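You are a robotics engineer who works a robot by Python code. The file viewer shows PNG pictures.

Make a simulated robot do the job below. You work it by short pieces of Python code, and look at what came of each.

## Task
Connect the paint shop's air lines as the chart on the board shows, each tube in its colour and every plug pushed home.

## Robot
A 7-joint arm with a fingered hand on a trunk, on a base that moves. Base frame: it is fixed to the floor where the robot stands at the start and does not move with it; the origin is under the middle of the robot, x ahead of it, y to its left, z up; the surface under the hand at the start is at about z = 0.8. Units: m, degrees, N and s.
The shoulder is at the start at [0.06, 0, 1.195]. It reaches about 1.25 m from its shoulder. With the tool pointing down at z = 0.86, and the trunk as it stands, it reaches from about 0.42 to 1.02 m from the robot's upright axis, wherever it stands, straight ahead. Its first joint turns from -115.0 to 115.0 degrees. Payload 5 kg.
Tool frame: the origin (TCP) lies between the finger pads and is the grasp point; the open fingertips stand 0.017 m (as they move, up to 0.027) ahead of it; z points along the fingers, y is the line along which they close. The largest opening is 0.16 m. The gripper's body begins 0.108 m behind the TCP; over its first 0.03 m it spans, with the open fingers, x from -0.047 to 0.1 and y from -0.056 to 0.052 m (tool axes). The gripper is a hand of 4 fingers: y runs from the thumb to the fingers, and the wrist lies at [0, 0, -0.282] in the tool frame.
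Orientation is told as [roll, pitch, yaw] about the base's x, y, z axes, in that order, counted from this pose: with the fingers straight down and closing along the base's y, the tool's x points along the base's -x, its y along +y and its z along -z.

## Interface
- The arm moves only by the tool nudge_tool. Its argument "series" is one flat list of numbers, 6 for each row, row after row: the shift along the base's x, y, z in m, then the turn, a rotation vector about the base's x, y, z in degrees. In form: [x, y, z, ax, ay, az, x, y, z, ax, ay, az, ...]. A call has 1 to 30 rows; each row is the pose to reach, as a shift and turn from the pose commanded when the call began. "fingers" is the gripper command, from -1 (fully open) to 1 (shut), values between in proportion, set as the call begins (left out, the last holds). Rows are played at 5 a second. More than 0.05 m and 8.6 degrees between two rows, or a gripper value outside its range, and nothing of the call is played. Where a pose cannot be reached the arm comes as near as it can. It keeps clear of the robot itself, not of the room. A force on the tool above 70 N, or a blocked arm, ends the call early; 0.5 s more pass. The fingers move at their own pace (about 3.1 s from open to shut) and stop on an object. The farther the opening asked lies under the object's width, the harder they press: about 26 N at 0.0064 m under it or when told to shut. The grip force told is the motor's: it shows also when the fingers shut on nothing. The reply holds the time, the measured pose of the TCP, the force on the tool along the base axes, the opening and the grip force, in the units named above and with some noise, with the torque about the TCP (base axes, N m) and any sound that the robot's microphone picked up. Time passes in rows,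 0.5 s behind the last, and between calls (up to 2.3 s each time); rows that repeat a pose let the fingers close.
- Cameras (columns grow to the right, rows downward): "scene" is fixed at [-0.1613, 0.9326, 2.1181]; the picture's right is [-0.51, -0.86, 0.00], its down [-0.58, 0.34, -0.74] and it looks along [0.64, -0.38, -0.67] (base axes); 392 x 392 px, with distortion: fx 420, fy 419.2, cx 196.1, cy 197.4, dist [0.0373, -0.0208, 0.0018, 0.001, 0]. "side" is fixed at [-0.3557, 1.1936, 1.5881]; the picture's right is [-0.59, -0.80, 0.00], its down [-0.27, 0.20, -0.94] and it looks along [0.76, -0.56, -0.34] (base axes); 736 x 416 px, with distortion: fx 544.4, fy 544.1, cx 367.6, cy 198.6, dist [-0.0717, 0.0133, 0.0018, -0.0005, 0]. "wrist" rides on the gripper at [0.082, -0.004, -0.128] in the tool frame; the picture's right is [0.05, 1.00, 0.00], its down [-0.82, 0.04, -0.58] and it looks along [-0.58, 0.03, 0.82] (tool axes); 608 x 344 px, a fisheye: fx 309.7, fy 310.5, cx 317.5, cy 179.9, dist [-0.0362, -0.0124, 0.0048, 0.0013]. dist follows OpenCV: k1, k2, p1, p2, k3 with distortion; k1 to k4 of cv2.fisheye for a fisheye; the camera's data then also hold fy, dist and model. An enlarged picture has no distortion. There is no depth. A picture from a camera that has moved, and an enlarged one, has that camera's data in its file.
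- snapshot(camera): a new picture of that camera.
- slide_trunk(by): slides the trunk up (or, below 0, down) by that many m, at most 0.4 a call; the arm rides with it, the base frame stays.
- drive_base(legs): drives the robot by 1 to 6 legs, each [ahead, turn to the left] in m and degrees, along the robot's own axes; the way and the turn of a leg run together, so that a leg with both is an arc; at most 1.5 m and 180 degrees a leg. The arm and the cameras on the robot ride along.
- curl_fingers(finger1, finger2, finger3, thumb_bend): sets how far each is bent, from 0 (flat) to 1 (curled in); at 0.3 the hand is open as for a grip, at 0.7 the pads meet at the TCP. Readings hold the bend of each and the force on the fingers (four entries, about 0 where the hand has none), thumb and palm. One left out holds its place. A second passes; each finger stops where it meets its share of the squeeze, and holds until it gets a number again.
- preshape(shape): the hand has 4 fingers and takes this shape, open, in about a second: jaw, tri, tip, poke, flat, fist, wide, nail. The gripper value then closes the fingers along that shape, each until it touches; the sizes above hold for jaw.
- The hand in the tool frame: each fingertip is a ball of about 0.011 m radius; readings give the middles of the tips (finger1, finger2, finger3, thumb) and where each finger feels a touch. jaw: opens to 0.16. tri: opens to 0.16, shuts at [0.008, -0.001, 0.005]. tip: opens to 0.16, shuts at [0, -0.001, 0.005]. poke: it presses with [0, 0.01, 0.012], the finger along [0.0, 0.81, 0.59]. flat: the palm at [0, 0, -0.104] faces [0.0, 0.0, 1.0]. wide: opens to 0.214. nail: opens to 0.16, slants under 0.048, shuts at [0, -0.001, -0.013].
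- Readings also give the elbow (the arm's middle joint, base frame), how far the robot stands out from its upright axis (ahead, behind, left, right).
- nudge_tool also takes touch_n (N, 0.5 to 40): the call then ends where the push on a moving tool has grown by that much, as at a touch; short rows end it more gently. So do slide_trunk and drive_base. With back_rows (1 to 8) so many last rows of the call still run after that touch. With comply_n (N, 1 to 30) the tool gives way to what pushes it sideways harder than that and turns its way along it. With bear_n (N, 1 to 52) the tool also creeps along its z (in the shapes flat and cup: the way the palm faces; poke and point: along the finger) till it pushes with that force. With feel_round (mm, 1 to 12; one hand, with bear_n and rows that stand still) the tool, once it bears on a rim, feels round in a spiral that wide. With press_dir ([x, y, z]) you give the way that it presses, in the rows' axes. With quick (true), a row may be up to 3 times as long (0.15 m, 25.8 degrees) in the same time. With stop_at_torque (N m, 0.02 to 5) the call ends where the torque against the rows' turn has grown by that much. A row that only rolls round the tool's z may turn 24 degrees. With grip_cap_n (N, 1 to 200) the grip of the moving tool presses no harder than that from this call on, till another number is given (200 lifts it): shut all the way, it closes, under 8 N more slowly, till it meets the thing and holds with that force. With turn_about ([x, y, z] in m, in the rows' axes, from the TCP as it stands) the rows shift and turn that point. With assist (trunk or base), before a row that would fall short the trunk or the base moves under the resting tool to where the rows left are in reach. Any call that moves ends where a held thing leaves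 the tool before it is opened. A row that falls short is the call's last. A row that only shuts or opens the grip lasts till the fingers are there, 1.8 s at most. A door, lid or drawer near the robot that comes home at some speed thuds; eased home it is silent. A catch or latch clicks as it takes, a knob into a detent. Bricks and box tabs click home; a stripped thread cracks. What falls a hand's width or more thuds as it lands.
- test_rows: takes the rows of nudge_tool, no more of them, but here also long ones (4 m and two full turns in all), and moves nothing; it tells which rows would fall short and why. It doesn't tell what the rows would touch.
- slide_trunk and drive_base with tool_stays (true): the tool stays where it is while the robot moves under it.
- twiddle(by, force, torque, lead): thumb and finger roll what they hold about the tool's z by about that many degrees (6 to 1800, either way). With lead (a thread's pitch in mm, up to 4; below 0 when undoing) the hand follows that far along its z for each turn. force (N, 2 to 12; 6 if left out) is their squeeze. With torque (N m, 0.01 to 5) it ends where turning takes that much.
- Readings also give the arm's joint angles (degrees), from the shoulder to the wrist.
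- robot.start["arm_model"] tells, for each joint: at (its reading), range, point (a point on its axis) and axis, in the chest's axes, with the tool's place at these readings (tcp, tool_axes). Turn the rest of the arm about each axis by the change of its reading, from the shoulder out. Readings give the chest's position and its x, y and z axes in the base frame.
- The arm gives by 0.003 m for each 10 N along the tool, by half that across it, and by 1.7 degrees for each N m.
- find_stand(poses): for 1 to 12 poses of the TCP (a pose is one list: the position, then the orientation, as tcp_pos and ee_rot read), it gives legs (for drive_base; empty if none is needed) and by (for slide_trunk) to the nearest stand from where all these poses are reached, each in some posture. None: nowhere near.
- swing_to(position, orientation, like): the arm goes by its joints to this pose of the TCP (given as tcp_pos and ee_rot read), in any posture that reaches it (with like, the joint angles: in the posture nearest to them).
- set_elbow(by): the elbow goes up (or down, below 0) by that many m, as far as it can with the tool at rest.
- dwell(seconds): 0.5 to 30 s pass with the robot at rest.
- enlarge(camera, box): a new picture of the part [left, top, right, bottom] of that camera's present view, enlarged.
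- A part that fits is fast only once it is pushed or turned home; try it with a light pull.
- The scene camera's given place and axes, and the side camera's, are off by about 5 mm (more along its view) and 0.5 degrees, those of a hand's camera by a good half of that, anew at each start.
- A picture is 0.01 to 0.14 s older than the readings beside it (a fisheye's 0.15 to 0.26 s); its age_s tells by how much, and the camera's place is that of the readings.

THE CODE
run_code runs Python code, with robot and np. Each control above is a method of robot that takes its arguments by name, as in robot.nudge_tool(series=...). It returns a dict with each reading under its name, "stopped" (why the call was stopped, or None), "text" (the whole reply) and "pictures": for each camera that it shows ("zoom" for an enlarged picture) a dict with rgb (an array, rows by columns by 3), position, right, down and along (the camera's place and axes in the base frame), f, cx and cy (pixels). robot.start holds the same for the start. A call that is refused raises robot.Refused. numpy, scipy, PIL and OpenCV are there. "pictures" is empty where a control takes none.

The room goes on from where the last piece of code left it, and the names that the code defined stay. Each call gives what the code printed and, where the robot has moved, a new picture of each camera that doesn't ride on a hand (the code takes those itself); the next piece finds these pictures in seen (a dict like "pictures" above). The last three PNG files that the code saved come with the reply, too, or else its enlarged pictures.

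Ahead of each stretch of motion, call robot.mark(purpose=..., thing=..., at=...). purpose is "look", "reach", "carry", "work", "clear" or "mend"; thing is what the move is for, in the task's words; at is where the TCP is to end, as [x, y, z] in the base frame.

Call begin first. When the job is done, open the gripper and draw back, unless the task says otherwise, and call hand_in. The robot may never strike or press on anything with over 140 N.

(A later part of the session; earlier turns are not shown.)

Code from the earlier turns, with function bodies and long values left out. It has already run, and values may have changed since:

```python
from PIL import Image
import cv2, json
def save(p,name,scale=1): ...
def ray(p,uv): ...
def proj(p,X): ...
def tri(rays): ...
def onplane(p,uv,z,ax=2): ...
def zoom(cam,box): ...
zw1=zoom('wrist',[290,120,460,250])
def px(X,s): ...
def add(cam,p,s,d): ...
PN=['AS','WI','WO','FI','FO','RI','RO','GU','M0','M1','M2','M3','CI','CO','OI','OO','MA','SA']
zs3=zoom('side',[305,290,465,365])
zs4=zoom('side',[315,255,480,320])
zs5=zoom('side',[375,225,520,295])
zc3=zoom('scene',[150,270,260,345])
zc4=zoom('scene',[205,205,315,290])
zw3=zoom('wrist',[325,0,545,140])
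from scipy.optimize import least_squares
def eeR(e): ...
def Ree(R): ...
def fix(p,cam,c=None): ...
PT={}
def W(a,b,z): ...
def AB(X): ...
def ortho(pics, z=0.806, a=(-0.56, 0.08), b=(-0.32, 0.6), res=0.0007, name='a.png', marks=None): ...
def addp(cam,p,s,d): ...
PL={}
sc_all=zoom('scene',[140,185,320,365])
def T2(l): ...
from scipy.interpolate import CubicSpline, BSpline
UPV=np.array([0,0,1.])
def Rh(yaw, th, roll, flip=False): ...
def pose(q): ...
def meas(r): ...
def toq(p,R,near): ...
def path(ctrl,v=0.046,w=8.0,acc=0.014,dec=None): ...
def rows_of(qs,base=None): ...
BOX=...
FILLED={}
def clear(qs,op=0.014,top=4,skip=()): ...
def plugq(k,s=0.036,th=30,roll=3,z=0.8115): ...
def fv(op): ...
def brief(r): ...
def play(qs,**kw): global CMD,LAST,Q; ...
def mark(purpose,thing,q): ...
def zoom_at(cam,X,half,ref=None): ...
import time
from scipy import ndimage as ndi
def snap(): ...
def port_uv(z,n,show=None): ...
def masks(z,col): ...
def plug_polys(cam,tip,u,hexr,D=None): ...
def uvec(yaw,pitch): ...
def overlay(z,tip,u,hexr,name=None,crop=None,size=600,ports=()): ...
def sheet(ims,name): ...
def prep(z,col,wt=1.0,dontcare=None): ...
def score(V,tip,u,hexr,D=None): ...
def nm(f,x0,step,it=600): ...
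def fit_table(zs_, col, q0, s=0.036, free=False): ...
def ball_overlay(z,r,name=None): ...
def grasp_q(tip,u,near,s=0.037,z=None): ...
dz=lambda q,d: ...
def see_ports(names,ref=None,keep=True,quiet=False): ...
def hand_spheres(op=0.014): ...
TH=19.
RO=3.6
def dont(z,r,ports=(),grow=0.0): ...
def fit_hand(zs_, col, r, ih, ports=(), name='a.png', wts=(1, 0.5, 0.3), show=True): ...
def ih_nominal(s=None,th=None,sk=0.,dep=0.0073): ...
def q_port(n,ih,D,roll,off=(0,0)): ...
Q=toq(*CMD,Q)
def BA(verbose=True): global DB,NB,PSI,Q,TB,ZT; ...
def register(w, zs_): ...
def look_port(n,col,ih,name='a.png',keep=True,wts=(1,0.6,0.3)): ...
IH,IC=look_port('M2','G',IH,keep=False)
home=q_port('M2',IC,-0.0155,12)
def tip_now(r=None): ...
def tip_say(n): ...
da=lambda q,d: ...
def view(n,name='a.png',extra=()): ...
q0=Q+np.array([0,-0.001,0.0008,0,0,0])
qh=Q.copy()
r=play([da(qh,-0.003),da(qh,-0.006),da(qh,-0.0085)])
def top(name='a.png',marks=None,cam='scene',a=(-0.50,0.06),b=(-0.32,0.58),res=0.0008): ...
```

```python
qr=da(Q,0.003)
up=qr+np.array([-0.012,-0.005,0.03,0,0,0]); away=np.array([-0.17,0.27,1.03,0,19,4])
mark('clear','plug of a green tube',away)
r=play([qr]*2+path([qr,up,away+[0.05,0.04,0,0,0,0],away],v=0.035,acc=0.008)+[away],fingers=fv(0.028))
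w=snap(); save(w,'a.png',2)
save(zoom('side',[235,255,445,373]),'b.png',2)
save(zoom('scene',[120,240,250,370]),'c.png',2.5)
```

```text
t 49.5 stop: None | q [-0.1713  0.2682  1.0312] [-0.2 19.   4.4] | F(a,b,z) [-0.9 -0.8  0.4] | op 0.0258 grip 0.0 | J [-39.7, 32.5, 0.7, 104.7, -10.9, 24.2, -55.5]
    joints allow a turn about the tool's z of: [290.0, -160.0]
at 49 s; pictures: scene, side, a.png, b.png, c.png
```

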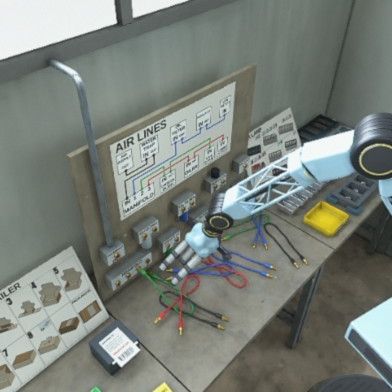

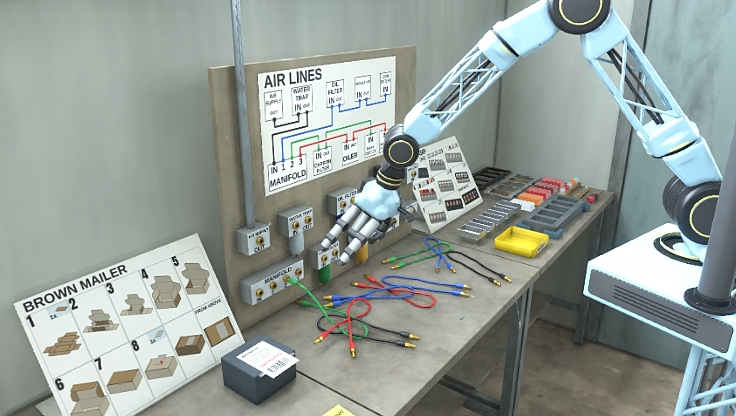

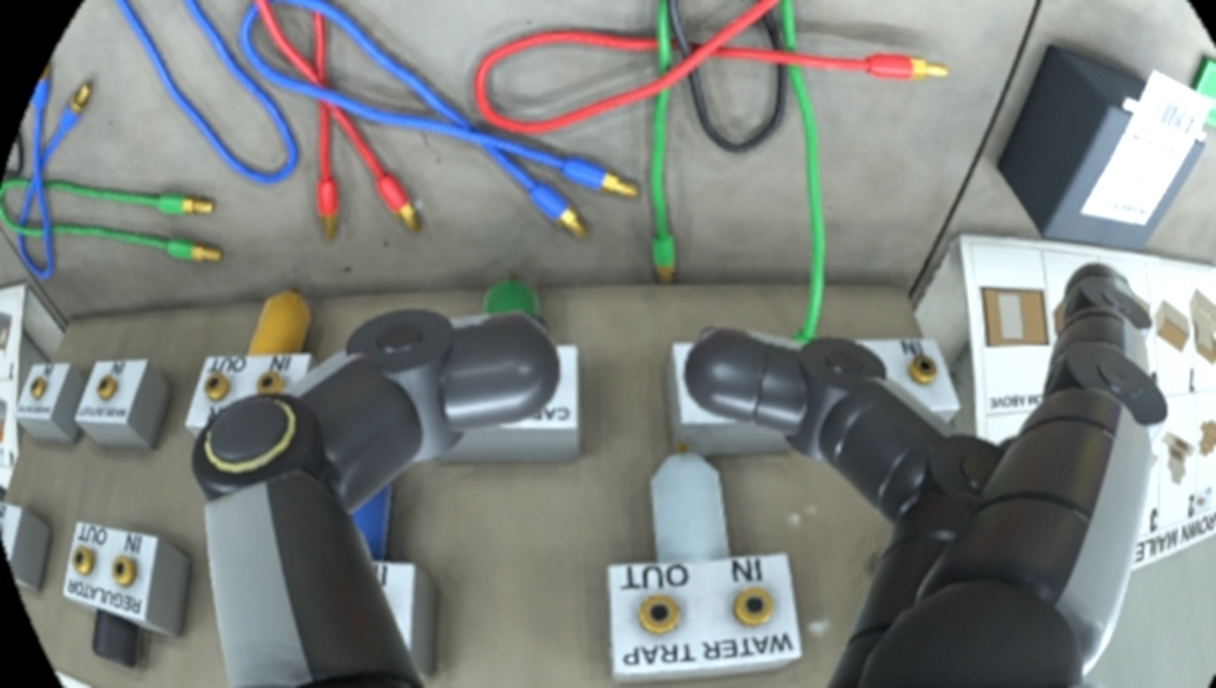

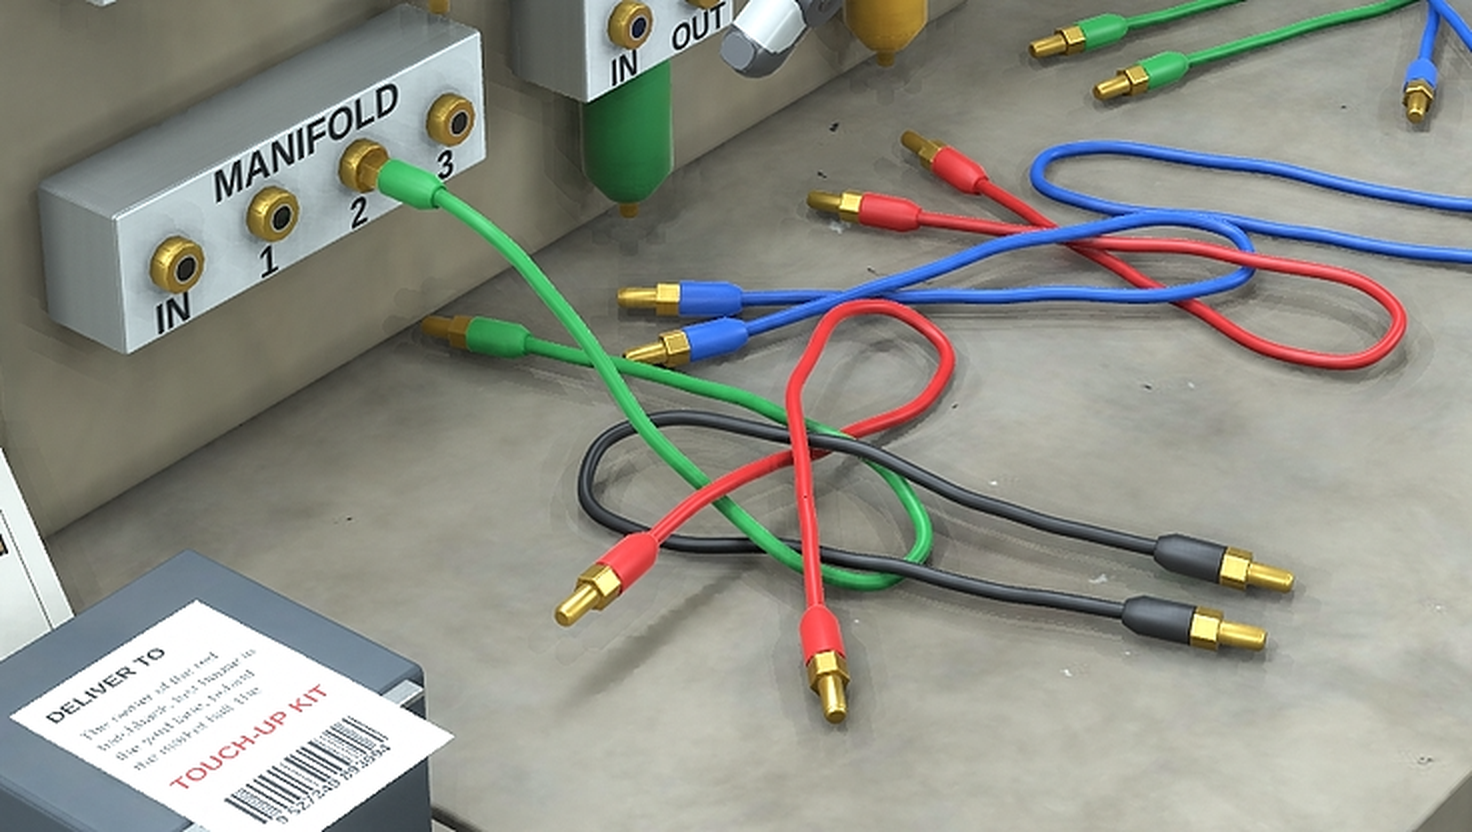

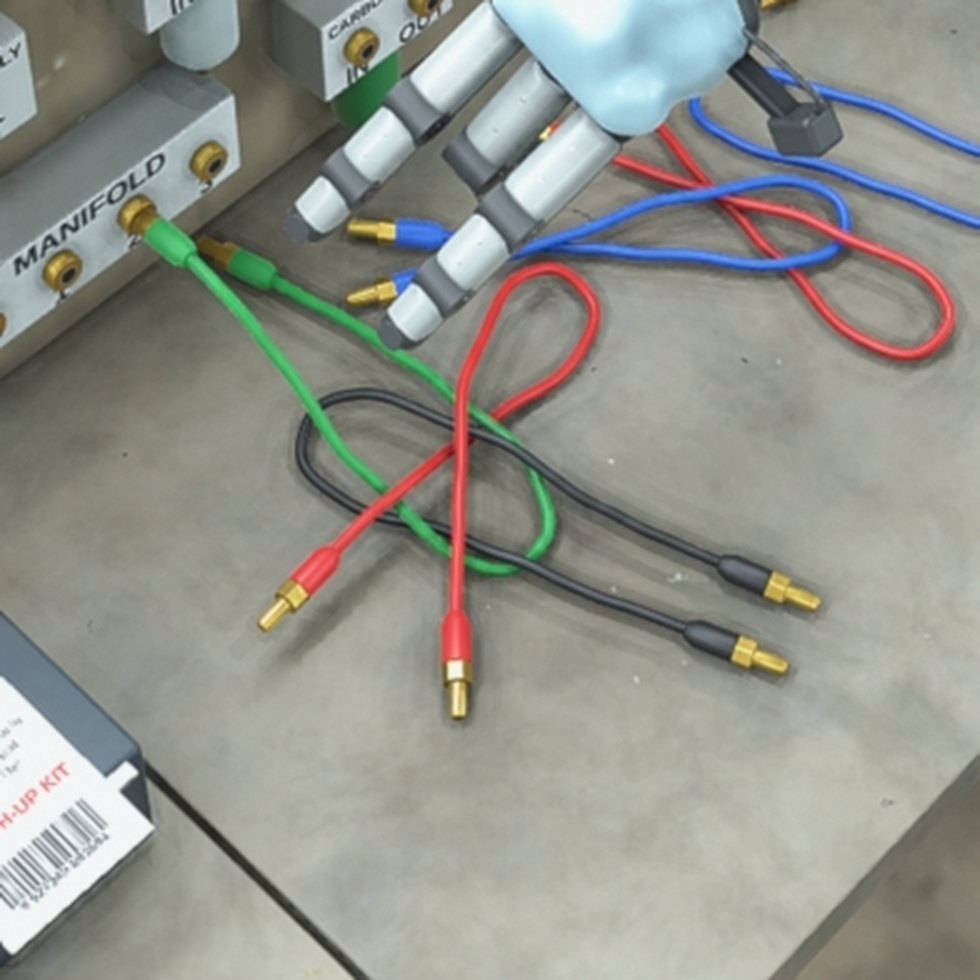

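```python
import shutil, os; print(shutil.which('gcc'),shutil.which('cc'),os.cpu_count())
cs=zoom('side',[235,255,445,373]); cs['cam']='side'; cc=zoom('scene',[120,240,250,370]); cc['cam']='scene'
w=snap(); cw=zoom('wrist',[200,0,500,190]); cw['cam']='wrist'
for z,c in((zs3,'side'),(zs4,'side'),(zs5,'side'),(zc3,'scene'),(zc4,'scene'),(zw3,'wrist')): z['cam']=c
def ridge(z,col):
    b,c,d=masks(z,col); m=cv2.resize(c.astype(np.float32),None,fx=3,fy=3,interpolation=cv2.INTER_LINEAR)>0.5
    din=ndi.distance_transform_edt(m); dout=ndi.distance_transform_edt(~m)
    return ndi.gaussian_filter(din-dout,1.0)/3
def resamp(P,n):
    s=np.r_[0,np.cumsum(np.linalg.norm(np.diff(P,axis=0),axis=1))]; return CubicSpline(s,P)(np.linspace(0,s[-1],n))
def fit_tube(views,col,P0,n=31):
    P=resamp(resamp(np.array(P0),200),n); V=[(fix(z,z['cam']),ridge(z,col)) for z in views]
    def res(x,sm):
        X=x.reshape(-1,3); Y=np.vstack([X,(X[1:]+X[:-1])/2]); r=[]
        for cam,D in V:
            d=Y-cam['position']; zz=d@cam['along']; u=d@cam['right']/zz*cam['f']+cam['cx']; v=d@cam['down']/zz*cam['f']+cam['cy']
            val=ndi.map_coordinates(D,[(v+.5)*3-.5,(u+.5)*3-.5],order=1,mode='nearest')*zz/cam['f']*1e3
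            ins=(u>2)&(v>2)&(u<D.shape[1]/3-3)&(v<D.shape[0]/3-3); r.append(np.maximum(3.0-val,0)*ins)
        L=np.linalg.norm(np.diff(X,axis=0),axis=1)
        return np.concatenate(r+[np.diff(L)*300,np.diff(X,3,axis=0).ravel()*sm,np.minimum(X[:,2]-0.8027,0)*2e3,(X[0]-P[0])*500,(X[-1]-P[-1])*500])
    x=P.ravel()
    for sm,fs in((600,4),(250,1.5)): x=least_squares(res,x,args=(sm,),x_scale=1e-3,loss='soft_l1',f_scale=fs,max_nfev=40).x
    X=x.reshape(-1,3); print(col,'length %.3f'%np.linalg.norm(np.diff(X,axis=0),axis=1).sum(),'z mm',np.round((X[:,2]-0.8)*1e3).astype(int).tolist()); return X
def init(z,s,pts): return [onplane(fix(z,z['cam']),px(p[:2],s),0.8+(p[2] if len(p)>2 else 5)/1e3) for p in pts]
TU0={}
TU0['G1']=fit_tube([zc3,zs3,zw3],'G',init(zc3,3,[(217,666,7),(350,665),(480,666),(580,676),(680,670),(790,668),(855,635),(862,575),(800,528),(720,505),(630,497),(520,474),(400,438),(279,401,7)]))
TU0['R1']=fit_tube([zc3,zs3,zw3],'R',init(zc3,3,[(449,721,7),(500,655,14),(560,585,8),(625,500),(690,420),(727,330),(700,272),(640,264),(595,310),(570,420,10),(566,520,15),(564,640,15),(555,762,7)]))
TU0['B2']=fit_tube([zc4,zs5,zw3],'B',init(zc4,3,[(594,854,7),(480,820),(380,780),(280,745),(180,722),(100,688),(78,645),(110,607),(190,607),(270,638),(350,657),(450,708),(540,743),(633,770,7)]))
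TU1={}
TU1['G1']=fit_tube([cc,cs,cw],'G',init(cc,2.5,[(192,262,115),(235,305,107),(280,360,85),(320,420,60),(370,482,38),(430,535,18),(490,570,6),(535,555),(548,510),(520,445),(460,395),(400,350),(340,317),(275,282,7)]))
TU1['R1']=fit_tube([cc,cs,cw],'R',init(cc,2.5,[(332,550,35),(385,503,42),(445,455,20),(500,412),(560,378),(594,310),(560,272),(515,280),(480,335,14),(462,410,25),(460,500,25),(457,612,10)]))
def draw(z,curves,s=1):
    im=cv2.resize(z['rgb'],None,fx=s,fy=s)
    for X in curves:
        for p in proj(fix(z,z['cam']),X): cv2.circle(im,tuple(np.round((p+.5)*s-.5).astype(int).tolist()),2,(255,255,0),-1)
    return im
sheet([draw(cs,TU1.values()),draw(cc,TU1.values())],'a.png')
```

```text
None None 2
G length 0.459 z mm [7, 5, 3, 3, 3, 3, 4, 3, 3, 3, 4, 4, 3, 3, 3, 3, 5, 5, 5, 7, 9, 10, 10, 11, 10, 9, 7, 6, 6, 6, 7]
R length 0.457 z mm [7, 10, 12, 12, 11, 10, 9, 9, 7, 4, 3, 3, 3, 3, 4, 6, 8, 9, 10, 11, 11, 13, 14, 15, 15, 14, 13, 12, 11, 9, 7]
B length 0.456 z mm [7, 6, 4, 3, 3, 3, 3, 3, 3, 3, 3, 3, 3, 3, 3, 3, 3, 3, 3, 3, 3, 3, 3, 3, 3, 3, 3, 3, 4, 6, 7]
G length 0.457 z mm [115, 112, 107, 101, 93, 84, 73, 62, 50, 38, 26, 17, 11, 6, 3, 3, 5, 8, 10, 12, 16, 20, 21, 20, 18, 16, 15, 14, 12, 10, 7]
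R length 0.459 z mm [34, 35, 35, 34, 32, 27, 21, 14, 10, 6, 4, 3, 3, 4, 7, 11, 15, 19, 22, 24, 24, 25, 27, 28, 28, 26, 24, 20, 17, 14, 10]
at 49 s; pictures: a.png
```

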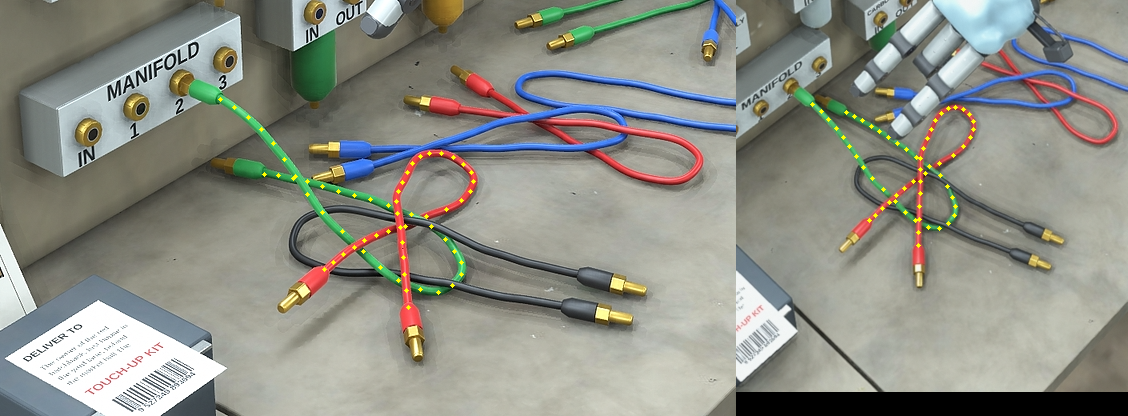

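```python
def locate(col,tipg,yaw,cams=('side','scene','wrist'),free=False,pitch=0,name='a.png',step=3):
    # tipg: first guess of the tip (a,b,z)
    u0=uvec(yaw,pitch); c=W(*tipg)-u0*0.025; w=snap() if 'wrist' in cams else None; zs_=[]
    for cam in cams:
        if cam=='wrist':
            d=np.linalg.norm(c-w['position']); zs_.append(zoom_at(cam,c,float(np.clip(310*0.04/d,45,90)),w))
        else: zs_.append(zoom_at(cam,c,{'side':34,'scene':22}[cam]))
    V=[prep(z,col,1.0 if z['cam']!='scene' else 0.7) for z in zs_]
    def un(x):
        u=uvec(yaw+x[3],pitch+x[4]); return c+(NB*x[0]+TB*x[1]+UPV*x[2])/1e3+u*0.025,u,np.radians(x[5])
    z0=(c[2]-ZT-0.0068)*1e3
    f=lambda x:-score(V,*un(x))+(0 if free else 20*(x[2]+z0)**2+0.5*(x[4]+pitch)**2)
    best=min((nm(f,[0,0,0,0,0,h],[step,step,step if free else .5,6,5 if free else 1,15]) for h in(0,30)),key=lambda r:r.fun); best=nm(f,best.x,[1,1,.5,2,1.5,10])
    T,U,H=un(best.x); print(col,'tip',AB(T),'yaw %.1f pitch %.1f'%(yaw+best.x[3],pitch+best.x[4]),'score %.0f'%-best.fun)
    if name: sheet([overlay(z,T,U,H,size=300) for z in zs_],name)
    return T,U,H
T,U,H=locate('G',(0.044,0.318,0.8068),10)
for n,p1 in (('man',None),): BOX['man']=(0.009,0.05,0.308,0.49,0.8855,0.940)
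for th,ro in((28,5.5),(32,6.3),(35,7),(38,7.5)):
    for sk in(0,6):
        g=grasp_q(T,U,10,s=0.041,z=0.8155); g[3]+=sk; g[4]=th; g[5]=ro
        print(th,sk,g[:3],clear(g,0.022,9))
```

```text
G tip [0.0414 0.317  0.8054] yaw 10.0 pitch -4.0 score 1359
28 0 [0.0011 0.3099 0.8155] th-bowlCF -1@0, f1-table 2@0, f3-plugM2 2@0, thtip-table 2@0, body-blkCF 2@0, body-portCI 3@0, th-table 4@0, f3-man 6@0, f2tip-table 6@0
28 6 [0.0011 0.3099 0.8155] th-bowlCF -7@0, body-blkCF -3@0, body-portCI 1@0, f1-table 2@0, thtip-table 2@0, f3-plugM2 4@0, th-table 4@0, f2tip-table 6@0, body-portM3 11@0
32 0 [0.0011 0.3099 0.8155] th-bowlCF 0@0, thtip-table 2@0, f1-table 2@0, f3-plugM2 3@0, th-table 3@0, body-portCI 6@0, f2tip-table 6@0, f3-man 8@0, body-blkCF 9@0
32 6 [0.0011 0.3099 0.8155] th-bowlCF -7@0, body-portCI 0@0, thtip-table 2@0, f1-table 2@0, body-blkCF 3@0, th-table 3@0, f3-plugM2 4@0, f2tip-table 6@0, f2-table 13@0
35 0 [0.0011 0.3099 0.8155] thtip-table 1@0, th-bowlCF 2@0, f1-table 2@0, th-table 3@0, f3-plugM2 3@0, f2tip-table 7@0, body-portCI 9@0, f3-man 10@0, f3-portM2 12@0
35 6 [0.0011 0.3099 0.8155] th-bowlCF -6@0, thtip-table 1@0, f1-table 2@0, body-portCI 2@0, th-table 3@0, f3-plugM2 4@0, f2tip-table 7@0, body-blkCF 8@0, f2-table 14@0
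38 0 [0.0011 0.3099 0.8155] thtip-table 1@0, f1-table 2@0, th-table 2@0, th-bowlCF 3@0, f3-plugM2 4@0, f2tip-table 7@0, f3-man 11@0, body-portCI 13@0, f2-table 14@0
38 6 [0.0011 0.3099 0.8155] th-bowlCF -5@0, thtip-table 1@0, f1-table 2@0, th-table 2@0, f3-plugM2 5@0, body-portCI 6@0, f2tip-table 7@0, body-blkCF 13@0, f2-table 14@0
at 49 s; pictures: a.png
```

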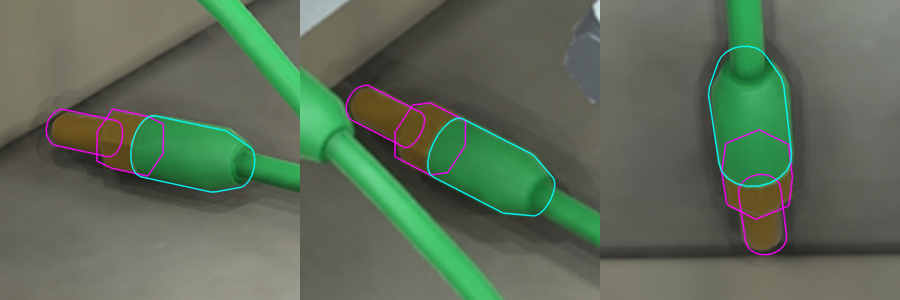

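```python
def initab(pts): return [W(p[1],p[0],0.8+(p[2] if len(p)>2 else 4)/1e3) for p in pts]
def o1(pts): return initab([(0.60-p[0]*0.0007,0.08-p[1]*0.0007)+tuple(p[2:]) for p in pts])   # pixels of the first top view
TU0['K1']=fit_tube([zc3,zs3,zw3],'K',init(zc3,3,[(998,622,7),(900,598,10),(800,570,10),(700,532,10),(600,510,10),(480,497),(395,510),(366,565),(390,615),(470,642),(600,658,10),(720,700,9),(830,762),(954,818,7)]))
zall=sc_all; zall['cam']='scene'
TU0['B1']=fit_tube([zc3,zs4,zw3],'B',init(zc3,3,[(305,253,7),(420,220,10),(520,185,10),(620,148,12),(700,134,15),(790,120,9),(860,140),(878,190),(845,228),(780,241,9),(670,230),(560,220),(430,208),(308,199,7)]))
TU0['R2']=fit_tube([zc3,zs4,zw3],'R',init(zc3,3,[(523,77,7),(610,110),(700,142,9),(800,167,10),(880,202,11),(970,238,7),(1025,300),(1000,355),(945,368),(870,330),(800,250),(740,180),(670,105),(602,22,7)]))
TU0['G2']=fit_tube([zc4,zs5,zw1|{'cam':'wrist'}],'G',init(zc4,3,[(214,389,7),(320,347),(420,310),(500,275),(560,240,8),(630,225,10),(680,255,6),(672,305),(600,342),(520,377),(430,402),(350,435),(274,463,7)]))
TU0['B3']=fit_tube([zc4,zs5],'B',init(zc4,3,[(546,494,7),(570,420,7),(588,340,9),(597,260),(598,200),(560,152),(505,145),(485,190,7),(512,270,11),(555,350,14),(592,430,13),(622,505,7)]))
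TU0['K2']=fit_tube([zc4,zs5],'K',init(zc4,3,[(922,709,7),(850,635),(790,560),(730,485),(665,425),(637,370),(670,332),(735,342),(800,410),(865,480),(910,545),(965,612),(1019,673,7)]))
TU1['K1']=fit_tube([cc,cs],'K',init(cc,2.5,[(722,567,7),(640,535,8),(570,487,14),(510,445,22),(440,413,18),(365,394,8),(312,412),(303,460),(345,500),(420,522),(500,555,11),(590,600,8),(688,631,7)]))
ENDS={'G1':('G1b','G1a'),'R1':('R1a','R1b'),'B2':('B2a','B2b'),'K1':('K1a','K1b'),'B1':('B1a','B1b'),'R2':('R2a','R2b'),'G2':('G2a','G2b'),'B3':('B3a','B3b'),'K2':('K2a','K2b')}
src='''
import numpy as np, scipy.sparse as sp
from scipy.sparse.linalg import splu
from scipy.spatial.transform import Rotation as Rot
from scipy.interpolate import CubicSpline
from PIL import Image, ImageDraw
NS=21; NN=22; LT=0.457/19
LEN=np.r_[0.05,[LT]*19,0.05]; RS=np.r_[0.006,[0.003]*19,0.006]; RN=np.r_[0.0058,0.0067,[0.003]*18,0.0067,0.0058]
def rs(P,n):
    s=np.r_[0,np.cumsum(np.linalg.norm(np.diff(P,axis=0),axis=1))]; return CubicSpline(s,P)(np.linspace(0,s[-1],n))
def nodes(C,u0=None,u1=None):
    X=rs(rs(C,200),20); f=lambda d:d/np.linalg.norm(d)
    u0=f(X[0]-X[1]) if u0 is None else u0; u1=f(X[-1]-X[-2]) if u1 is None else u1
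    return np.vstack([X[0]+0.05*u0,X,X[-1]+0.05*u1])
def align(a,b):
    c=np.cross(a,b); n=np.linalg.norm(c,axis=-1,keepdims=True); return Rot.from_rotvec(c/np.maximum(n,1e-12)*np.arctan2(n,(a*b).sum(-1,keepdims=True))).as_matrix()
def frames(X):
    d=np.diff(X,axis=0); d/=np.linalg.norm(d,axis=1)[:,None]; e1=np.array([0,0,1.])-d*d[:,2:]; e1/=np.linalg.norm(e1,axis=1)[:,None]
    return np.stack([e1,np.cross(d,e1),d],2)
def skew(v):
    S=np.zeros(v.shape+(3,)); S[...,0,1]=-v[...,2];S[...,0,2]=v[...,1];S[...,1,0]=v[...,2];S[...,1,2]=-v[...,0];S[...,2,0]=-v[...,1];S[...,2,1]=v[...,0]; return S
class Tube:
    def __init__(s,X):
        F=X.copy(); F[:,2]=0; R=frames(F); s.Q0=np.swapaxes(R[:-1],1,2)@R[1:]; s.X=X.copy(); s.R=frames(X); s.pin={}
    def set(s,X):
        d=np.diff(X,axis=0); d/=np.linalg.norm(d,axis=1)[:,None]; s.R=align(s.R[:,:,2],d)@s.R; s.X=X.copy()
    def hold(s,end):
        i=0 if end==0 else NS-1; s.pin[end]=(s.X[0 if end==0 else -1].copy(),s.R[i].copy())
def simulate(tubes,move=None,steps=0,EI=9e-4,mu=0.6,mt=0.8,lp=0.06,boxes=(),its=4,rec=None):
    # move=(tube,end,list of (tip position, rotation from the start))
    T=list(tubes.values()); n=len(T); X=np.vstack([t.X for t in T]); R=np.vstack([t.R for t in T]); N=n*NN; M=n*NS
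    ia=(np.arange(n)[:,None]*NN+np.arange(NS)).ravel(); ib=ia+1; L=np.tile(LEN,n); rad=np.tile(RS,n); rn=np.tile(RN,n)
    ja=(np.arange(n)[:,None]*NS+np.arange(NS-1)).ravel(); jb=ja+1; Q0=np.vstack([t.Q0 for t in T]); kb=np.tile(np.r_[2,[1]*18,2]*EI/LT,n)
    wt=np.tile(np.r_[lp*.4,lp*.6+LT/2,[LT]*18,lp*.6+LT/2,lp*.4],n); ks=1500.; kc=150.; I3=np.eye(3); ar=np.arange(3)
    tid=np.repeat(np.arange(n),NS); ok=np.triu(np.ones((M,M),bool),1)&((tid[:,None]!=tid)|(np.abs(np.arange(M)[:,None]-np.arange(M))>3))
    pins={(T.index(t),e):v for t in T for e,v in t.pin.items()}; traj=[None]*steps
    if move: k=T.index(tubes[move[0]]); e=move[1]; Rg=R[k*NS+(NS-1)*e].copy(); traj=list(move[2])+[move[2][-1]]*steps
    B=np.array(list(boxes)); V=np.zeros_like(X); Wv=np.zeros((M,3)); log=[]
    for st,tg in enumerate(traj):
        if tg is not None: pins[(k,e)]=(tg[0],tg[1]@Rg)
        X0=X.copy(); X=X+V*0.8; R=Rot.from_rotvec(Wv*0.8).as_matrix()@R; Wv=Wv*0.8
        C=(X0[ia]+X0[ib])/2; D2=(C*C).sum(1); D2=D2[:,None]+D2-2*C@C.T; pi,pj=np.where(ok&(D2<((L[:,None]+L)/2+0.016)**2))
        def closest(X):
            p=X[ia[pi]];d1=X[ib[pi]]-p;q=X[ia[pj]];d2=X[ib[pj]]-q;r=p-q
            a=(d1*d1).sum(1);ee=(d2*d2).sum(1);f=(d2*r).sum(1);c=(d1*r).sum(1);b=(d1*d2).sum(1)
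            s=np.clip((b*f-c*ee)/(a*ee-b*b+1e-12),0,1); t=np.clip((b*s+f)/ee,0,1); s=np.clip((b*t-c)/a,0,1)
            v=r+s[:,None]*d1-t[:,None]*d2; return s,t,v
        def envc(X):
            e_=np.maximum(B[None,:,0::2]-X[:,None],X[:,None]-B[None,:,1::2]); d=np.linalg.norm(np.maximum(e_,0),axis=2)+np.minimum(e_.max(2),0)
            i,j=np.where(d<rn[:,None]+0.006); v=X[i]-np.clip(X[i],B[j,0::2],B[j,1::2]); nv=np.linalg.norm(v,axis=1); ax=e_[i,j].argmax(1)
            alt=I3[ax]*np.sign(X[i,ax]-(B[j,2*ax]+B[j,2*ax+1])/2)[:,None]
            return i,np.where((nv>1e-9)[:,None],v/np.maximum(nv,1e-9)[:,None],alt),d[i,j]-rn[i]
        s,t,v=closest(X0); dist=np.linalg.norm(v,axis=1)+1e-9; gap=dist-rad[pi]-rad[pj]; m=gap<0.006
        ei,en,eg=envc(X0)
        cn=np.vstack([(v/dist[:,None])[m],en]); cg=np.r_[gap[m],eg]; cmu=np.r_[[mt]*m.sum(),[mu]*len(ei)]
        ci=np.vstack([np.stack([ia[pi],ib[pi],ia[pj],ib[pj]],1)[m],np.repeat(ei[:,None],4,1)]); cw=np.vstack([np.stack([1-s,s,t-1,-t],1)[m],np.tile([1.,0,0,0],(len(ei),1))])
        lam=kc*np.maximum(-cg,0); nn=cn[:,:,None]*cn[:,None,:]
        for it in range(its):
            rows=[];cols=[];vals=[]; g=np.zeros((N+M,3))
            def add(i,j,Bk): rows.append((3*i[:,None,None]+ar[:,None]+0*ar).ravel()); cols.append((3*j[:,None,None]+ar+0*ar[:,None]).ravel()); vals.append(np.broadcast_to(Bk,(len(i),3,3)).ravel())
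            d=R[:,:,2]; r=X[ib]-X[ia]-L[:,None]*d; S=skew(d)*L[:,None,None]; St=np.swapaxes(S,1,2); io=N+np.arange(M)
            np.add.at(g,ib,ks*r); np.add.at(g,ia,-ks*r); g[io]+=ks*(St@r[:,:,None])[:,:,0]
            ten=np.clip(ks*(r*d).sum(1),0.02,3)*L
            add(ia,ia,ks*I3);add(ib,ib,ks*I3);add(ia,ib,-ks*I3);add(ib,ia,-ks*I3);add(ib,io,ks*S);add(io,ib,ks*St);add(ia,io,-ks*S);add(io,ia,-ks*St);add(io,io,ks*St@S+(ten[:,None,None]+2e-4)*I3)
            th=Rot.from_matrix(R[jb]@np.swapaxes(R[ja]@Q0,1,2)).as_rotvec()*kb[:,None]; K=kb[:,None,None]*I3
            g[N+jb]+=th; g[N+ja]-=th; add(N+ja,N+ja,K);add(N+jb,N+jb,K);add(N+ja,N+jb,-K);add(N+jb,N+ja,-K)
            dX=X-X0; g[:N,2]+=wt; g[:N]+=0.25*dX; add(np.arange(N),np.arange(N),0.25*I3)
            rel=(cw[:,:,None]*dX[ci]).sum(1); gn=(rel*cn).sum(1); pen=np.minimum(cg+gn,0); tv=rel-gn[:,None]*cn
            wf=cmu*lam/np.maximum(np.linalg.norm(tv,axis=1),2e-5); act=(pen<0)|(lam>0)
            F=(kc*pen[:,None]*cn+wf[:,None]*tv)[act]; Hc=(kc*np.where(pen<0,1,0.2)[:,None,None]*nn+wf[:,None,None]*(I3-nn))[act]; c_=ci[act]; w_=cw[act]
            for a in range(4):
                np.add.at(g,c_[:,a],w_[:,a,None]*F)
                for b in range(4):
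                    ww=w_[:,a]*w_[:,b]; z=ww!=0; add(c_[z,a],c_[z,b],ww[z,None,None]*Hc[z])
            for (kk,ee),(p,Rp) in pins.items():
                i=kk*NN+(NN-1)*ee; j=kk*NS+(NS-1)*ee; g[i]+=3e3*(X[i]-p); g[N+j]+=5*Rot.from_matrix(R[j]@Rp.T).as_rotvec(); add(np.array([i]),np.array([i]),3e3*I3); add(np.array([N+j]),np.array([N+j]),5*I3)
            H=sp.csc_matrix((np.concatenate(vals),(np.concatenate(rows),np.concatenate(cols))),shape=(3*(N+M),)*2)
            dx=-splu(H,permc_spec='MMD_AT_PLUS_A',diag_pivot_thresh=0,options=dict(SymmetricMode=True)).solve(g.ravel()).reshape(-1,3)
            sc=min(1,0.003/np.abs(dx[:N]).max()); X=X+dx[:N]*sc; R=Rot.from_rotvec(dx[N:]*sc).as_matrix()@R; Wv=Wv+dx[N:]*sc
        V=X-X0; mx=np.abs(V).max()
        if mx>0.004: V=V*0.004/mx; Wv=Wv*0.004/mx
        if rec and st%rec==0: log.append(X.copy())
    for i,t in enumerate(T):
        t.X=X[i*NN:(i+1)*NN].copy(); t.R=R[i*NS:(i+1)*NS].copy(); t.pin={e:v for (kk,e),v in pins.items() if kk==i}
    return log
COL=dict(G=(30,160,70),R=(220,40,50),B=(40,90,220),K=(40,40,45))
def picture(tubes,ports,res=0.0016,trace=None):
    im=Image.new('RGB',(int(0.9/res),int(0.56/res)),(205,205,198)); d=ImageDraw.Draw(im); f=lambda p:((0.57-p[1])/res,(0.06-p[0])/res)
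    for a in(0.049,0,-0.1,-0.2,-0.3,-0.435): d.line([f((a,.6)),f((a,-.4))],fill=(120,120,120) if a in(0.049,-0.435) else (185,185,185))
    for b in np.arange(-.3,.6,.1): d.line([f((.06,b)),f((-.5,b))],fill=(185,185,185)); d.text(f((-.46,b)),'%.1f'%b,fill=(0,0,0))
    for n,p in ports.items(): d.text(f((0.05 if p[2]>1 else 0.025,p[1]+0.01)),n,fill=(0,0,0))
    S=[]
    for n,t in tubes.items():
        X=t.X if hasattr(t,'X') else t
        for i in range(NS):
            for h in range(3):
                p,q=X[i]+(X[i+1]-X[i])*h/3,X[i]+(X[i+1]-X[i])*(h+1)/3; plug=i in(0,NS-1); tip=plug and h==(0 if i==0 else 2)
                S.append(((p[2]+q[2])/2,p,q,(200,160,40) if tip else COL[n[0]],8 if plug else 4))
    for z,p,q,c,w in sorted(S,key=lambda s:s[0]):
        k=min(0.6,max(0,z-0.81)*4); d.line([f(p),f(q)],fill=tuple(int(v*(1-k)+255*k) for v in c),width=w)
    for n,t in tubes.items():
        X=t.X if hasattr(t,'X') else t
        for i in(0,-1):
            if X[i,2]>0.818: d.text(f(X[i]),'%d'%((X[i,2]-.8)*1e3),fill=(160,0,160))
    if trace is not None: d.line([f(p) for p in trace],fill=(255,0,255))
    return np.array(im)
'''
open('rod.py','w').write(src)
import importlib,sys,copy; sys.path.insert(0,os.getcwd()); import rod; importlib.reload(rod)
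ABs=lambda X:np.array([AB(x) for x in X])
def udir(k):
    d=AB(PL[k][0])-AB(PL[k][1]); d[2]=0; return d/np.linalg.norm(d)
S0={n:rod.Tube(rod.nodes(ABs(TU0[n]),udir(e[0]),udir(e[1]))) for n,e in ENDS.items()}
PORTS={n:AB(PT[n]) for n in PN}
BX=[BOX[k] for k in BOX if k not in('pipe','knob')]
def traj(qs,tip0,q0,step=0.002):
    # the plug rides with the hand from q0 on
    A=np.stack([NB,TB,UPV]); p0,R0_=pose(q0); t=R0_.T@(W(*tip0)-p0); out=[]; prev=q0
    for q in qs:
        k=int(max(np.linalg.norm(q[:3]-prev[:3])/step,np.abs(q[3:]-prev[3:]).max()/1.5,1))
        for s in np.arange(1,k+1)/k:
            p,R=pose(prev+(q-prev)*s); out.append((AB(p+R@t),A@R@R0_.T@A.T))
        prev=q
    return out
t0=time.time(); ims=[]
qa=np.array([-0.155,0.395,0.8124,50,19,3.6]); qp=np.array([-0.0735,0.381,0.924,2,13,4]); qe=np.array([-0.022,0.378,0.924,2,13,4])
for kw in(dict(),dict(EI=2e-3,mu=0.4,mt=0.8)):
    S={n:copy.deepcopy(S0[n]) for n in('G1','K1','R1')}; rod.simulate(S,steps=10,boxes=BX,**kw)
    rod.simulate(S,move=('G1',0,traj(path([qa,dz(qa,0.04),qp+[-0.04,0,0,8,0,0],qp])+[qe],S['G1'].X[0],qa)),steps=15,boxes=BX,**kw); ims.append(rod.picture(S,PORTS)[:,:330]); print(time.time()-t0,np.round((S['G1'].X[:,2]-.8)*1e3))
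ims.append(rod.picture({n:rod.nodes(ABs(TU1[n])) for n in TU1},PORTS)[:,:330]); sheet(ims,'a.png')
```

```text
K length 0.456 z mm [7, 7, 6, 5, 6, 7, 7, 6, 6, 6, 7, 7, 7, 6, 5, 3, 2, 1, 1, 2, 4, 4, 5, 6, 6, 6, 5, 4, 4, 4, 4]
B length 0.457 z mm [7, 9, 10, 11, 12, 14, 15, 17, 18, 17, 17, 17, 17, 16, 13, 9, 5, 6, 9, 9, 10, 10, 9, 8, 7, 7, 7, 7, 7, 7, 7]
R length 0.457 z mm [7, 8, 9, 10, 9, 10, 12, 14, 14, 14, 15, 16, 16, 15, 14, 11, 8, 5, 4, 3, 3, 3, 3, 4, 4, 4, 4, 5, 7, 7, 7]
G length 0.458 z mm [7, 6, 5, 5, 4, 4, 3, 3, 3, 3, 7, 9, 10, 10, 8, 7, 5, 5, 5, 5, 4, 3, 3, 3, 3, 3, 4, 5, 5, 6, 7]
B length 0.454 z mm [7, 6, 5, 4, 4, 3, 3, 3, 3, 3, 5, 8, 7, 5, 4, 4, 5, 7, 9, 10, 12, 14, 14, 14, 14, 15, 15, 14, 13, 11, 7]
K length 0.453 z mm [7, 5, 4, 3, 3, 3, 3, 3, 3, 3, 3, 3, 3, 4, 4, 3, 3, 3, 3, 3, 3, 3, 4, 4, 3, 3, 3, 3, 4, 5, 7]
K length 0.459 z mm [8, 8, 8, 9, 11, 13, 15, 18, 21, 22, 21, 20, 19, 17, 14, 11, 8, 5, 5, 4, 4, 5, 8, 8, 7, 7, 7, 7, 7, 7, 7]
4.07295298576355 [115. 118. 110.  96.  78.  60.  43.  30.  18.   9.   2.   2.   5.   9.  11.  11.  10.   8.   7.   6.   6.   6.]
8.017309188842773 [115. 117. 112.  99.  83.  65.  49.  34.  21.  10.   2.   2.   7.  12.  15.  17.  16.  14.  12.  10.   8.   5.]
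at 49 s; pictures: a.png
```

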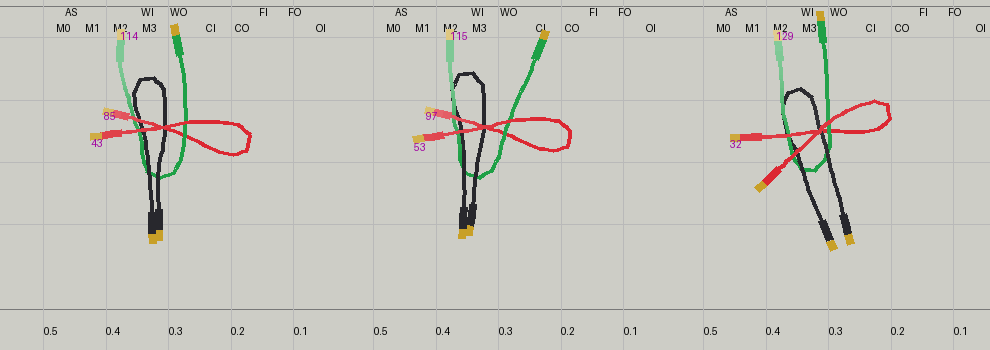

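```python
OBS1={n:rod.nodes(ABs(TU1[n])) for n in TU1}
tr=None; out=[]
qs1=path([qa,dz(qa,0.04),qp+[-0.04,0,0,8,0,0],qp])+[qe]
def trial(kw):
    S={n:copy.deepcopy(S0[n]) for n in('G1','K1','R1')}; rod.simulate(S,steps=8,boxes=BX,**kw)
    rod.simulate(S,move=('G1',0,traj(qs1,S['G1'].X[0],qa)),steps=15,boxes=BX,**kw)
    return S,[float(np.sqrt((((S[n].X-OBS1[n])[1:-1]*[1,1,2])**2).sum(1).mean())*1e3) for n in S]
t0=time.time()
for EI,lp in((9e-4,0.15),(2e-3,0.15),(2e-3,0.35),(4e-3,0.35),(4e-3,0.7)):
    for mu,mt in((0.5,0.5),(0.9,0.9),(0.8,0.4)):
        kw=dict(EI=EI,lp=lp,mu=mu,mt=mt); S,e=trial(kw); out.append((sum(e),kw,S)); print(kw,np.round(e,1))
out.sort(key=lambda o:o[0]); print(time.time()-t0)
sheet([rod.picture(o[2],PORTS)[:,:330] for o in out[:3]]+[ims[-1]],'a.png')
```

```text
{'EI': 0.0009, 'lp': 0.15, 'mu': 0.5, 'mt': 0.5} [47.8 71.  63.6]
{'EI': 0.0009, 'lp': 0.15, 'mu': 0.9, 'mt': 0.9} [37.6 80.9 52.5]
{'EI': 0.0009, 'lp': 0.15, 'mu': 0.8, 'mt': 0.4} [59.7 94.6 78.4]
{'EI': 0.002, 'lp': 0.15, 'mu': 0.5, 'mt': 0.5} [18.8 22.7 31.9]
{'EI': 0.002, 'lp': 0.15, 'mu': 0.9, 'mt': 0.9} [16.4 28.9 55.8]
{'EI': 0.002, 'lp': 0.15, 'mu': 0.8, 'mt': 0.4} [39.6 77.4 55.6]
{'EI': 0.002, 'lp': 0.35, 'mu': 0.5, 'mt': 0.5} [25.4 86.5 37.6]
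{'EI': 0.002, 'lp': 0.35, 'mu': 0.9, 'mt': 0.9} [23.  72.6 40.3]
{'EI': 0.002, 'lp': 0.35, 'mu': 0.8, 'mt': 0.4} [39.4 95.4 54.3]
{'EI': 0.004, 'lp': 0.35, 'mu': 0.5, 'mt': 0.5} [11.7 30.8 38.5]
{'EI': 0.004, 'lp': 0.35, 'mu': 0.9, 'mt': 0.9} [18.6 31.8 65.6]
{'EI': 0.004, 'lp': 0.35, 'mu': 0.8, 'mt': 0.4} [25.8 93.8 41.2]
{'EI': 0.004, 'lp': 0.7, 'mu': 0.5, 'mt': 0.5} [28.1 94.5 41.5]
{'EI': 0.004, 'lp': 0.7, 'mu': 0.9, 'mt': 0.9} [25.6 59.5 40.8]
{'EI': 0.004, 'lp': 0.7, 'mu': 0.8, 'mt': 0.4} [60.7 96.4 73. ]
57.0001482963562
at 49 s; pictures: a.png
```

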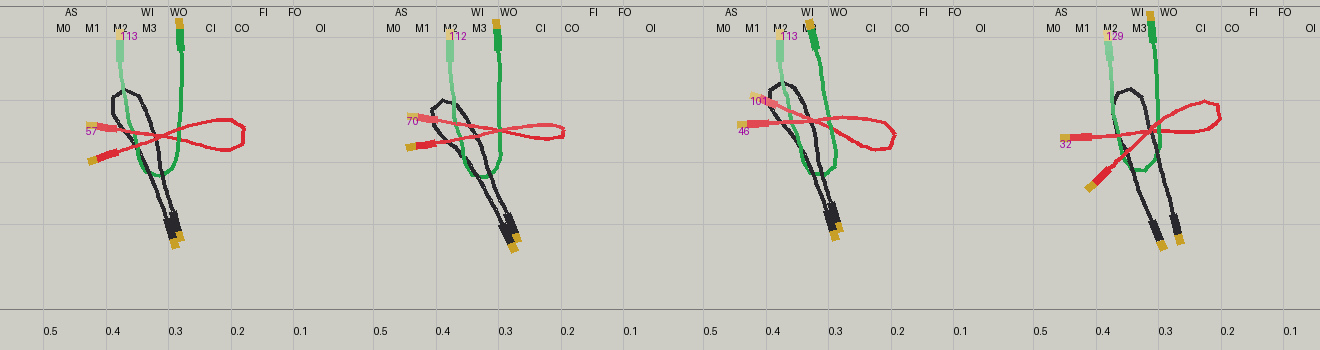

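```python
src=src.replace("boxes=(),its=4,rec=None):","boxes=(),its=4,rec=None,post=None):").replace("EI=9e-4,mu=0.6,mt=0.8,lp=0.06","EI=2.2e-3,mu=0.55,mt=0.55,lp=0.17")
src=src.replace("    B=np.array(list(boxes));","    if post is not None: traj=[None]*(len(post)+steps)\n    B=np.array(list(boxes));")
src=src.replace("        lam=kc*np.maximum(-cg,0);","""        cv=np.zeros_like(cn)
        if post is not None and st<len(post)-1:
            p=X0[ia,:2];d1=X0[ib,:2]-p; s=np.clip(((post[st]-p)*d1).sum(1)/((d1*d1).sum(1)+1e-12),0,1); v=p+s[:,None]*d1-post[st]; dist=np.linalg.norm(v,axis=1)+1e-9; m=np.where((dist<0.011+rad+0.006)&(X0[ia,2]<0.845))[0]
            cn=np.vstack([cn,np.c_[v[m]/dist[m,None],0*m]]); cg=np.r_[cg,dist[m]-0.011-rad[m]]; cmu=np.r_[cmu,[1.0]*len(m)]
            ci=np.vstack([ci,np.stack([ia[m],ib[m],ia[m],ia[m]],1)]); cw=np.vstack([cw,np.stack([1-s[m],s[m],0*s[m],0*s[m]],1)]); cv=np.vstack([cv,np.tile(np.r_[post[st+1]-post[st],0],(len(m),1))])
        lam=kc*np.maximum(-cg,0);""").replace("rel=(cw[:,:,None]*dX[ci]).sum(1);","rel=(cw[:,:,None]*dX[ci]).sum(1)-cv;")
src=src.replace("Rg=R[k*NS+(NS-1)*e].copy()","Rg=R[k*NS+((NS-1)*e if e<2 else e)].copy()").replace("i=kk*NN+(NN-1)*ee; j=kk*NS+(NS-1)*ee;","i=kk*NN+((NN-1)*ee if ee<2 else ee); j=kk*NS+((NS-1)*ee if ee<2 else ee);")
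open('rod.py','w').write(src); importlib.reload(rod)
def mk(n):
    return rod.Tube(rod.nodes(ABs(TU0[n]),udir(ENDS[n][0]),udir(ENDS[n][1])))
SN={n:mk(n) for n in ENDS}
for n in TU1:
    X=rod.nodes(ABs(TU1[n]),np.array([1.,0,0]) if n=='G1' else None)
    if n=='G1': X[-1]=[0.0414,0.317,0.806]
    SN[n].set(X)
SN['G1'].hold(0); rod.simulate(SN,steps=10,boxes=BX)
def cp(S,names=None): return {n:copy.deepcopy(S[n]) for n in (names or S)}
def curve(pts,step=0.002):
    C=np.array(pts,float); k=min(3,len(C)-1); t=np.r_[np.zeros(k),np.linspace(0,1,len(C)-k+1),np.ones(k)]
    P=BSpline(t,C,k)(np.linspace(0,1,300)); s=np.r_[0,np.cumsum(np.linalg.norm(np.diff(P,axis=0),axis=1))]
    return np.stack([np.interp(np.arange(0,s[-1],step),s,P[:,j]) for j in range(P.shape[1])],1)
def hook(S,names,pts):
    S=dict(S); sub=cp(S,names); rod.simulate(sub,post=curve(pts),steps=25,boxes=BX); S.update(sub); return S
t0=time.time()
A1=hook(SN,['B1','R2','B2','R1','K1','G1'],[(-0.17,0.10),(-0.27,0.09),(-0.37,0.10)])
A2=hook(SN,['B1','R2','B2','K2','R1'],[(-0.17,0.10),(-0.28,0.10),(-0.40,0.06),(-0.39,-0.06)])
A3=hook(A1,['B1','R2','B2','R1','K1','G1'],[(-0.04,0.325),(-0.045,0.24),(-0.09,0.17),(-0.15,0.14)])
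print(time.time()-t0)
Image.fromarray(np.vstack([np.hstack([rod.picture(SN,PORTS),rod.picture(A1,PORTS)]),np.hstack([rod.picture(A2,PORTS),rod.picture(A3,PORTS)])])).save('a.png')
```

```text
Traceback (most recent call last):
  File "code38", line 11, in <module>
    open('rod.py','w').write(src); importlib.reload(rod)
                                   ~~~~~~~~~~~~~~~~^^^^^
ImportError: module rod not in sys.modules
at 49 s; pictures: none, as the robot has not moved
```

```python
import types
def loadrod():
    global rod
    rod=types.SimpleNamespace(); ns={}; exec(src,ns); rod.__dict__.update(ns)
loadrod()
def mk(n): return rod.Tube(rod.nodes(ABs(TU0[n]),udir(ENDS[n][0]),udir(ENDS[n][1])))
SN={n:mk(n) for n in ENDS}
for n in TU1:
    X=rod.nodes(ABs(TU1[n]),np.array([1.,0,0]) if n=='G1' else None)
    if n=='G1': X[-1]=[0.0414,0.317,0.806]
    SN[n].set(X)
SN['G1'].hold(0); rod.simulate(SN,steps=10,boxes=BX)
def cp(S,names=None): return {n:copy.deepcopy(S[n]) for n in (names or S)}
def curve(pts,step=0.002):
    C=np.array(pts,float); k=min(3,len(C)-1); t=np.r_[np.zeros(k),np.linspace(0,1,len(C)-k+1),np.ones(k)]
    P=BSpline(t,C,k)(np.linspace(0,1,300)); s=np.r_[0,np.cumsum(np.linalg.norm(np.diff(P,axis=0),axis=1))]
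    return np.stack([np.interp(np.arange(0,s[-1],step),s,P[:,j]) for j in range(P.shape[1])],1)
def hook(S,names,pts):
    S=dict(S); sub=cp(S,names); rod.simulate(sub,post=curve(pts),steps=25,boxes=BX); S.update(sub); return S
def grid(L,name='a.png',cols=2,res=0.0016):
    ims=[rod.picture(S,PORTS,res=res) for S in L]
    while len(ims)%cols: ims.append(ims[0]*0)
    Image.fromarray(np.vstack([np.hstack(ims[i:i+cols]) for i in range(0,len(ims),cols)])).save(name)
t0=time.time()
A1=hook(SN,['B1','R2','B2','R1','K1','G1'],[(-0.17,0.10),(-0.27,0.09),(-0.37,0.10)])
A2=hook(SN,['B1','R2','B2','K2','R1'],[(-0.17,0.10),(-0.28,0.10),(-0.40,0.06),(-0.39,-0.06)])
A3=hook(A1,['B1','R2','B2','R1','K1','G1'],[(-0.04,0.325),(-0.045,0.24),(-0.09,0.17),(-0.15,0.14)])
print(time.time()-t0); grid([SN,A1,A2,A3])
```

```text
17.99648427963257
at 49 s; pictures: a.png
```

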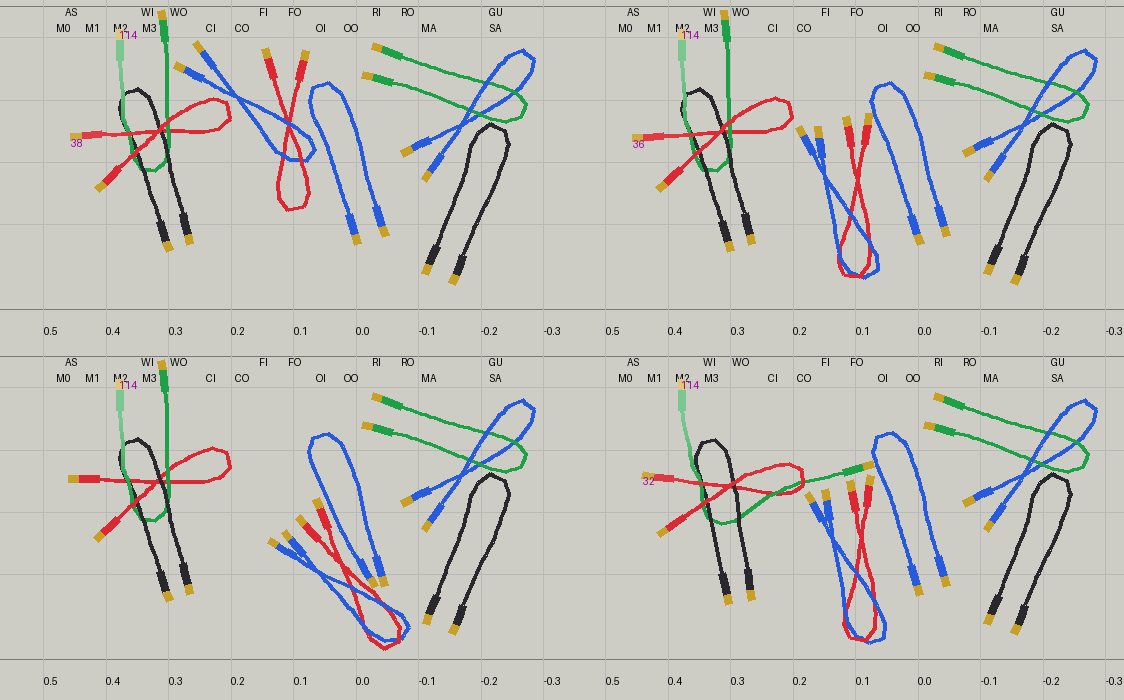

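```python
def q_of(S,n,end,s=0.039,near=0):
    X=S[n].X; tip,rear=(X[0],X[1]) if end==0 else (X[-1],X[-2]) if end==1 else (X[end],X[end+1])
    u=(tip-rear)/np.linalg.norm(tip-rear); c=tip-u*(s if end<2 else 0); y=np.degrees(np.arctan2(u[1],u[0])); y+=360*np.round((near-y)/360)
    return np.r_[c[0],c[1],c[2]+0.006,y,TH,RO],tip.copy()
def q_in(n,D=-0.0155,roll=RO): q=PORTS[n]; return np.array([-0.039-D,q[1],q[2]+0.006,0,TH,roll])
def carry(S,names,n,end,via,port=None,near=0,release=False,step=0.003,**kw):
    S=dict(S); sub=cp(S,names); q0,tip=q_of(sub,n,end,near=near)
    C=[q0,dz(q0,0.04)]+[np.r_[v,TH,RO] for v in via]
    if port: C+=[q_in(port,0.07),q_in(port,0.03)]
    qs=path(C)+([q_in(port)] if port else [])
    log=rod.simulate(sub,move=(n,end,traj(qs,tip,q0,step)),steps=20,boxes=BX,**kw)
    if release: del sub[n].pin[end]; rod.simulate(sub,steps=30,boxes=BX,**kw)
    S.update(sub); return S
t0=time.time(); NM=['B1','R2','B2']
A1=carry(SN,NM,'R2',0,[(-0.15,0.10,1.05,0),(-0.30,0.08,1.35,0),(-0.42,0.08,1.38,0),(-0.40,0.08,1.2,0),(-0.25,0.06,1.0,0)],'OI')
A2=carry(SN,NM,'R2',1,[(-0.15,0.10,1.05,0),(-0.30,0.08,1.35,0),(-0.42,0.08,1.38,0),(-0.40,0.08,1.2,0),(-0.25,0.06,1.0,0)],'OI')
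A3=carry(SN,NM,'B1',5,[(-0.15,0.10,0.95,60),(-0.28,0.0,1.1,60),(-0.33,-0.02,1.2,60)],near=60)
A4=carry(SN,NM,'B1',5,[(-0.12,0.13,1.0,60),(-0.15,0.13,1.2,60)],near=60)
print(time.time()-t0); grid([A1,A2,A3,A4])
```

```text
35.30960941314697
at 49 s; pictures: a.png
```

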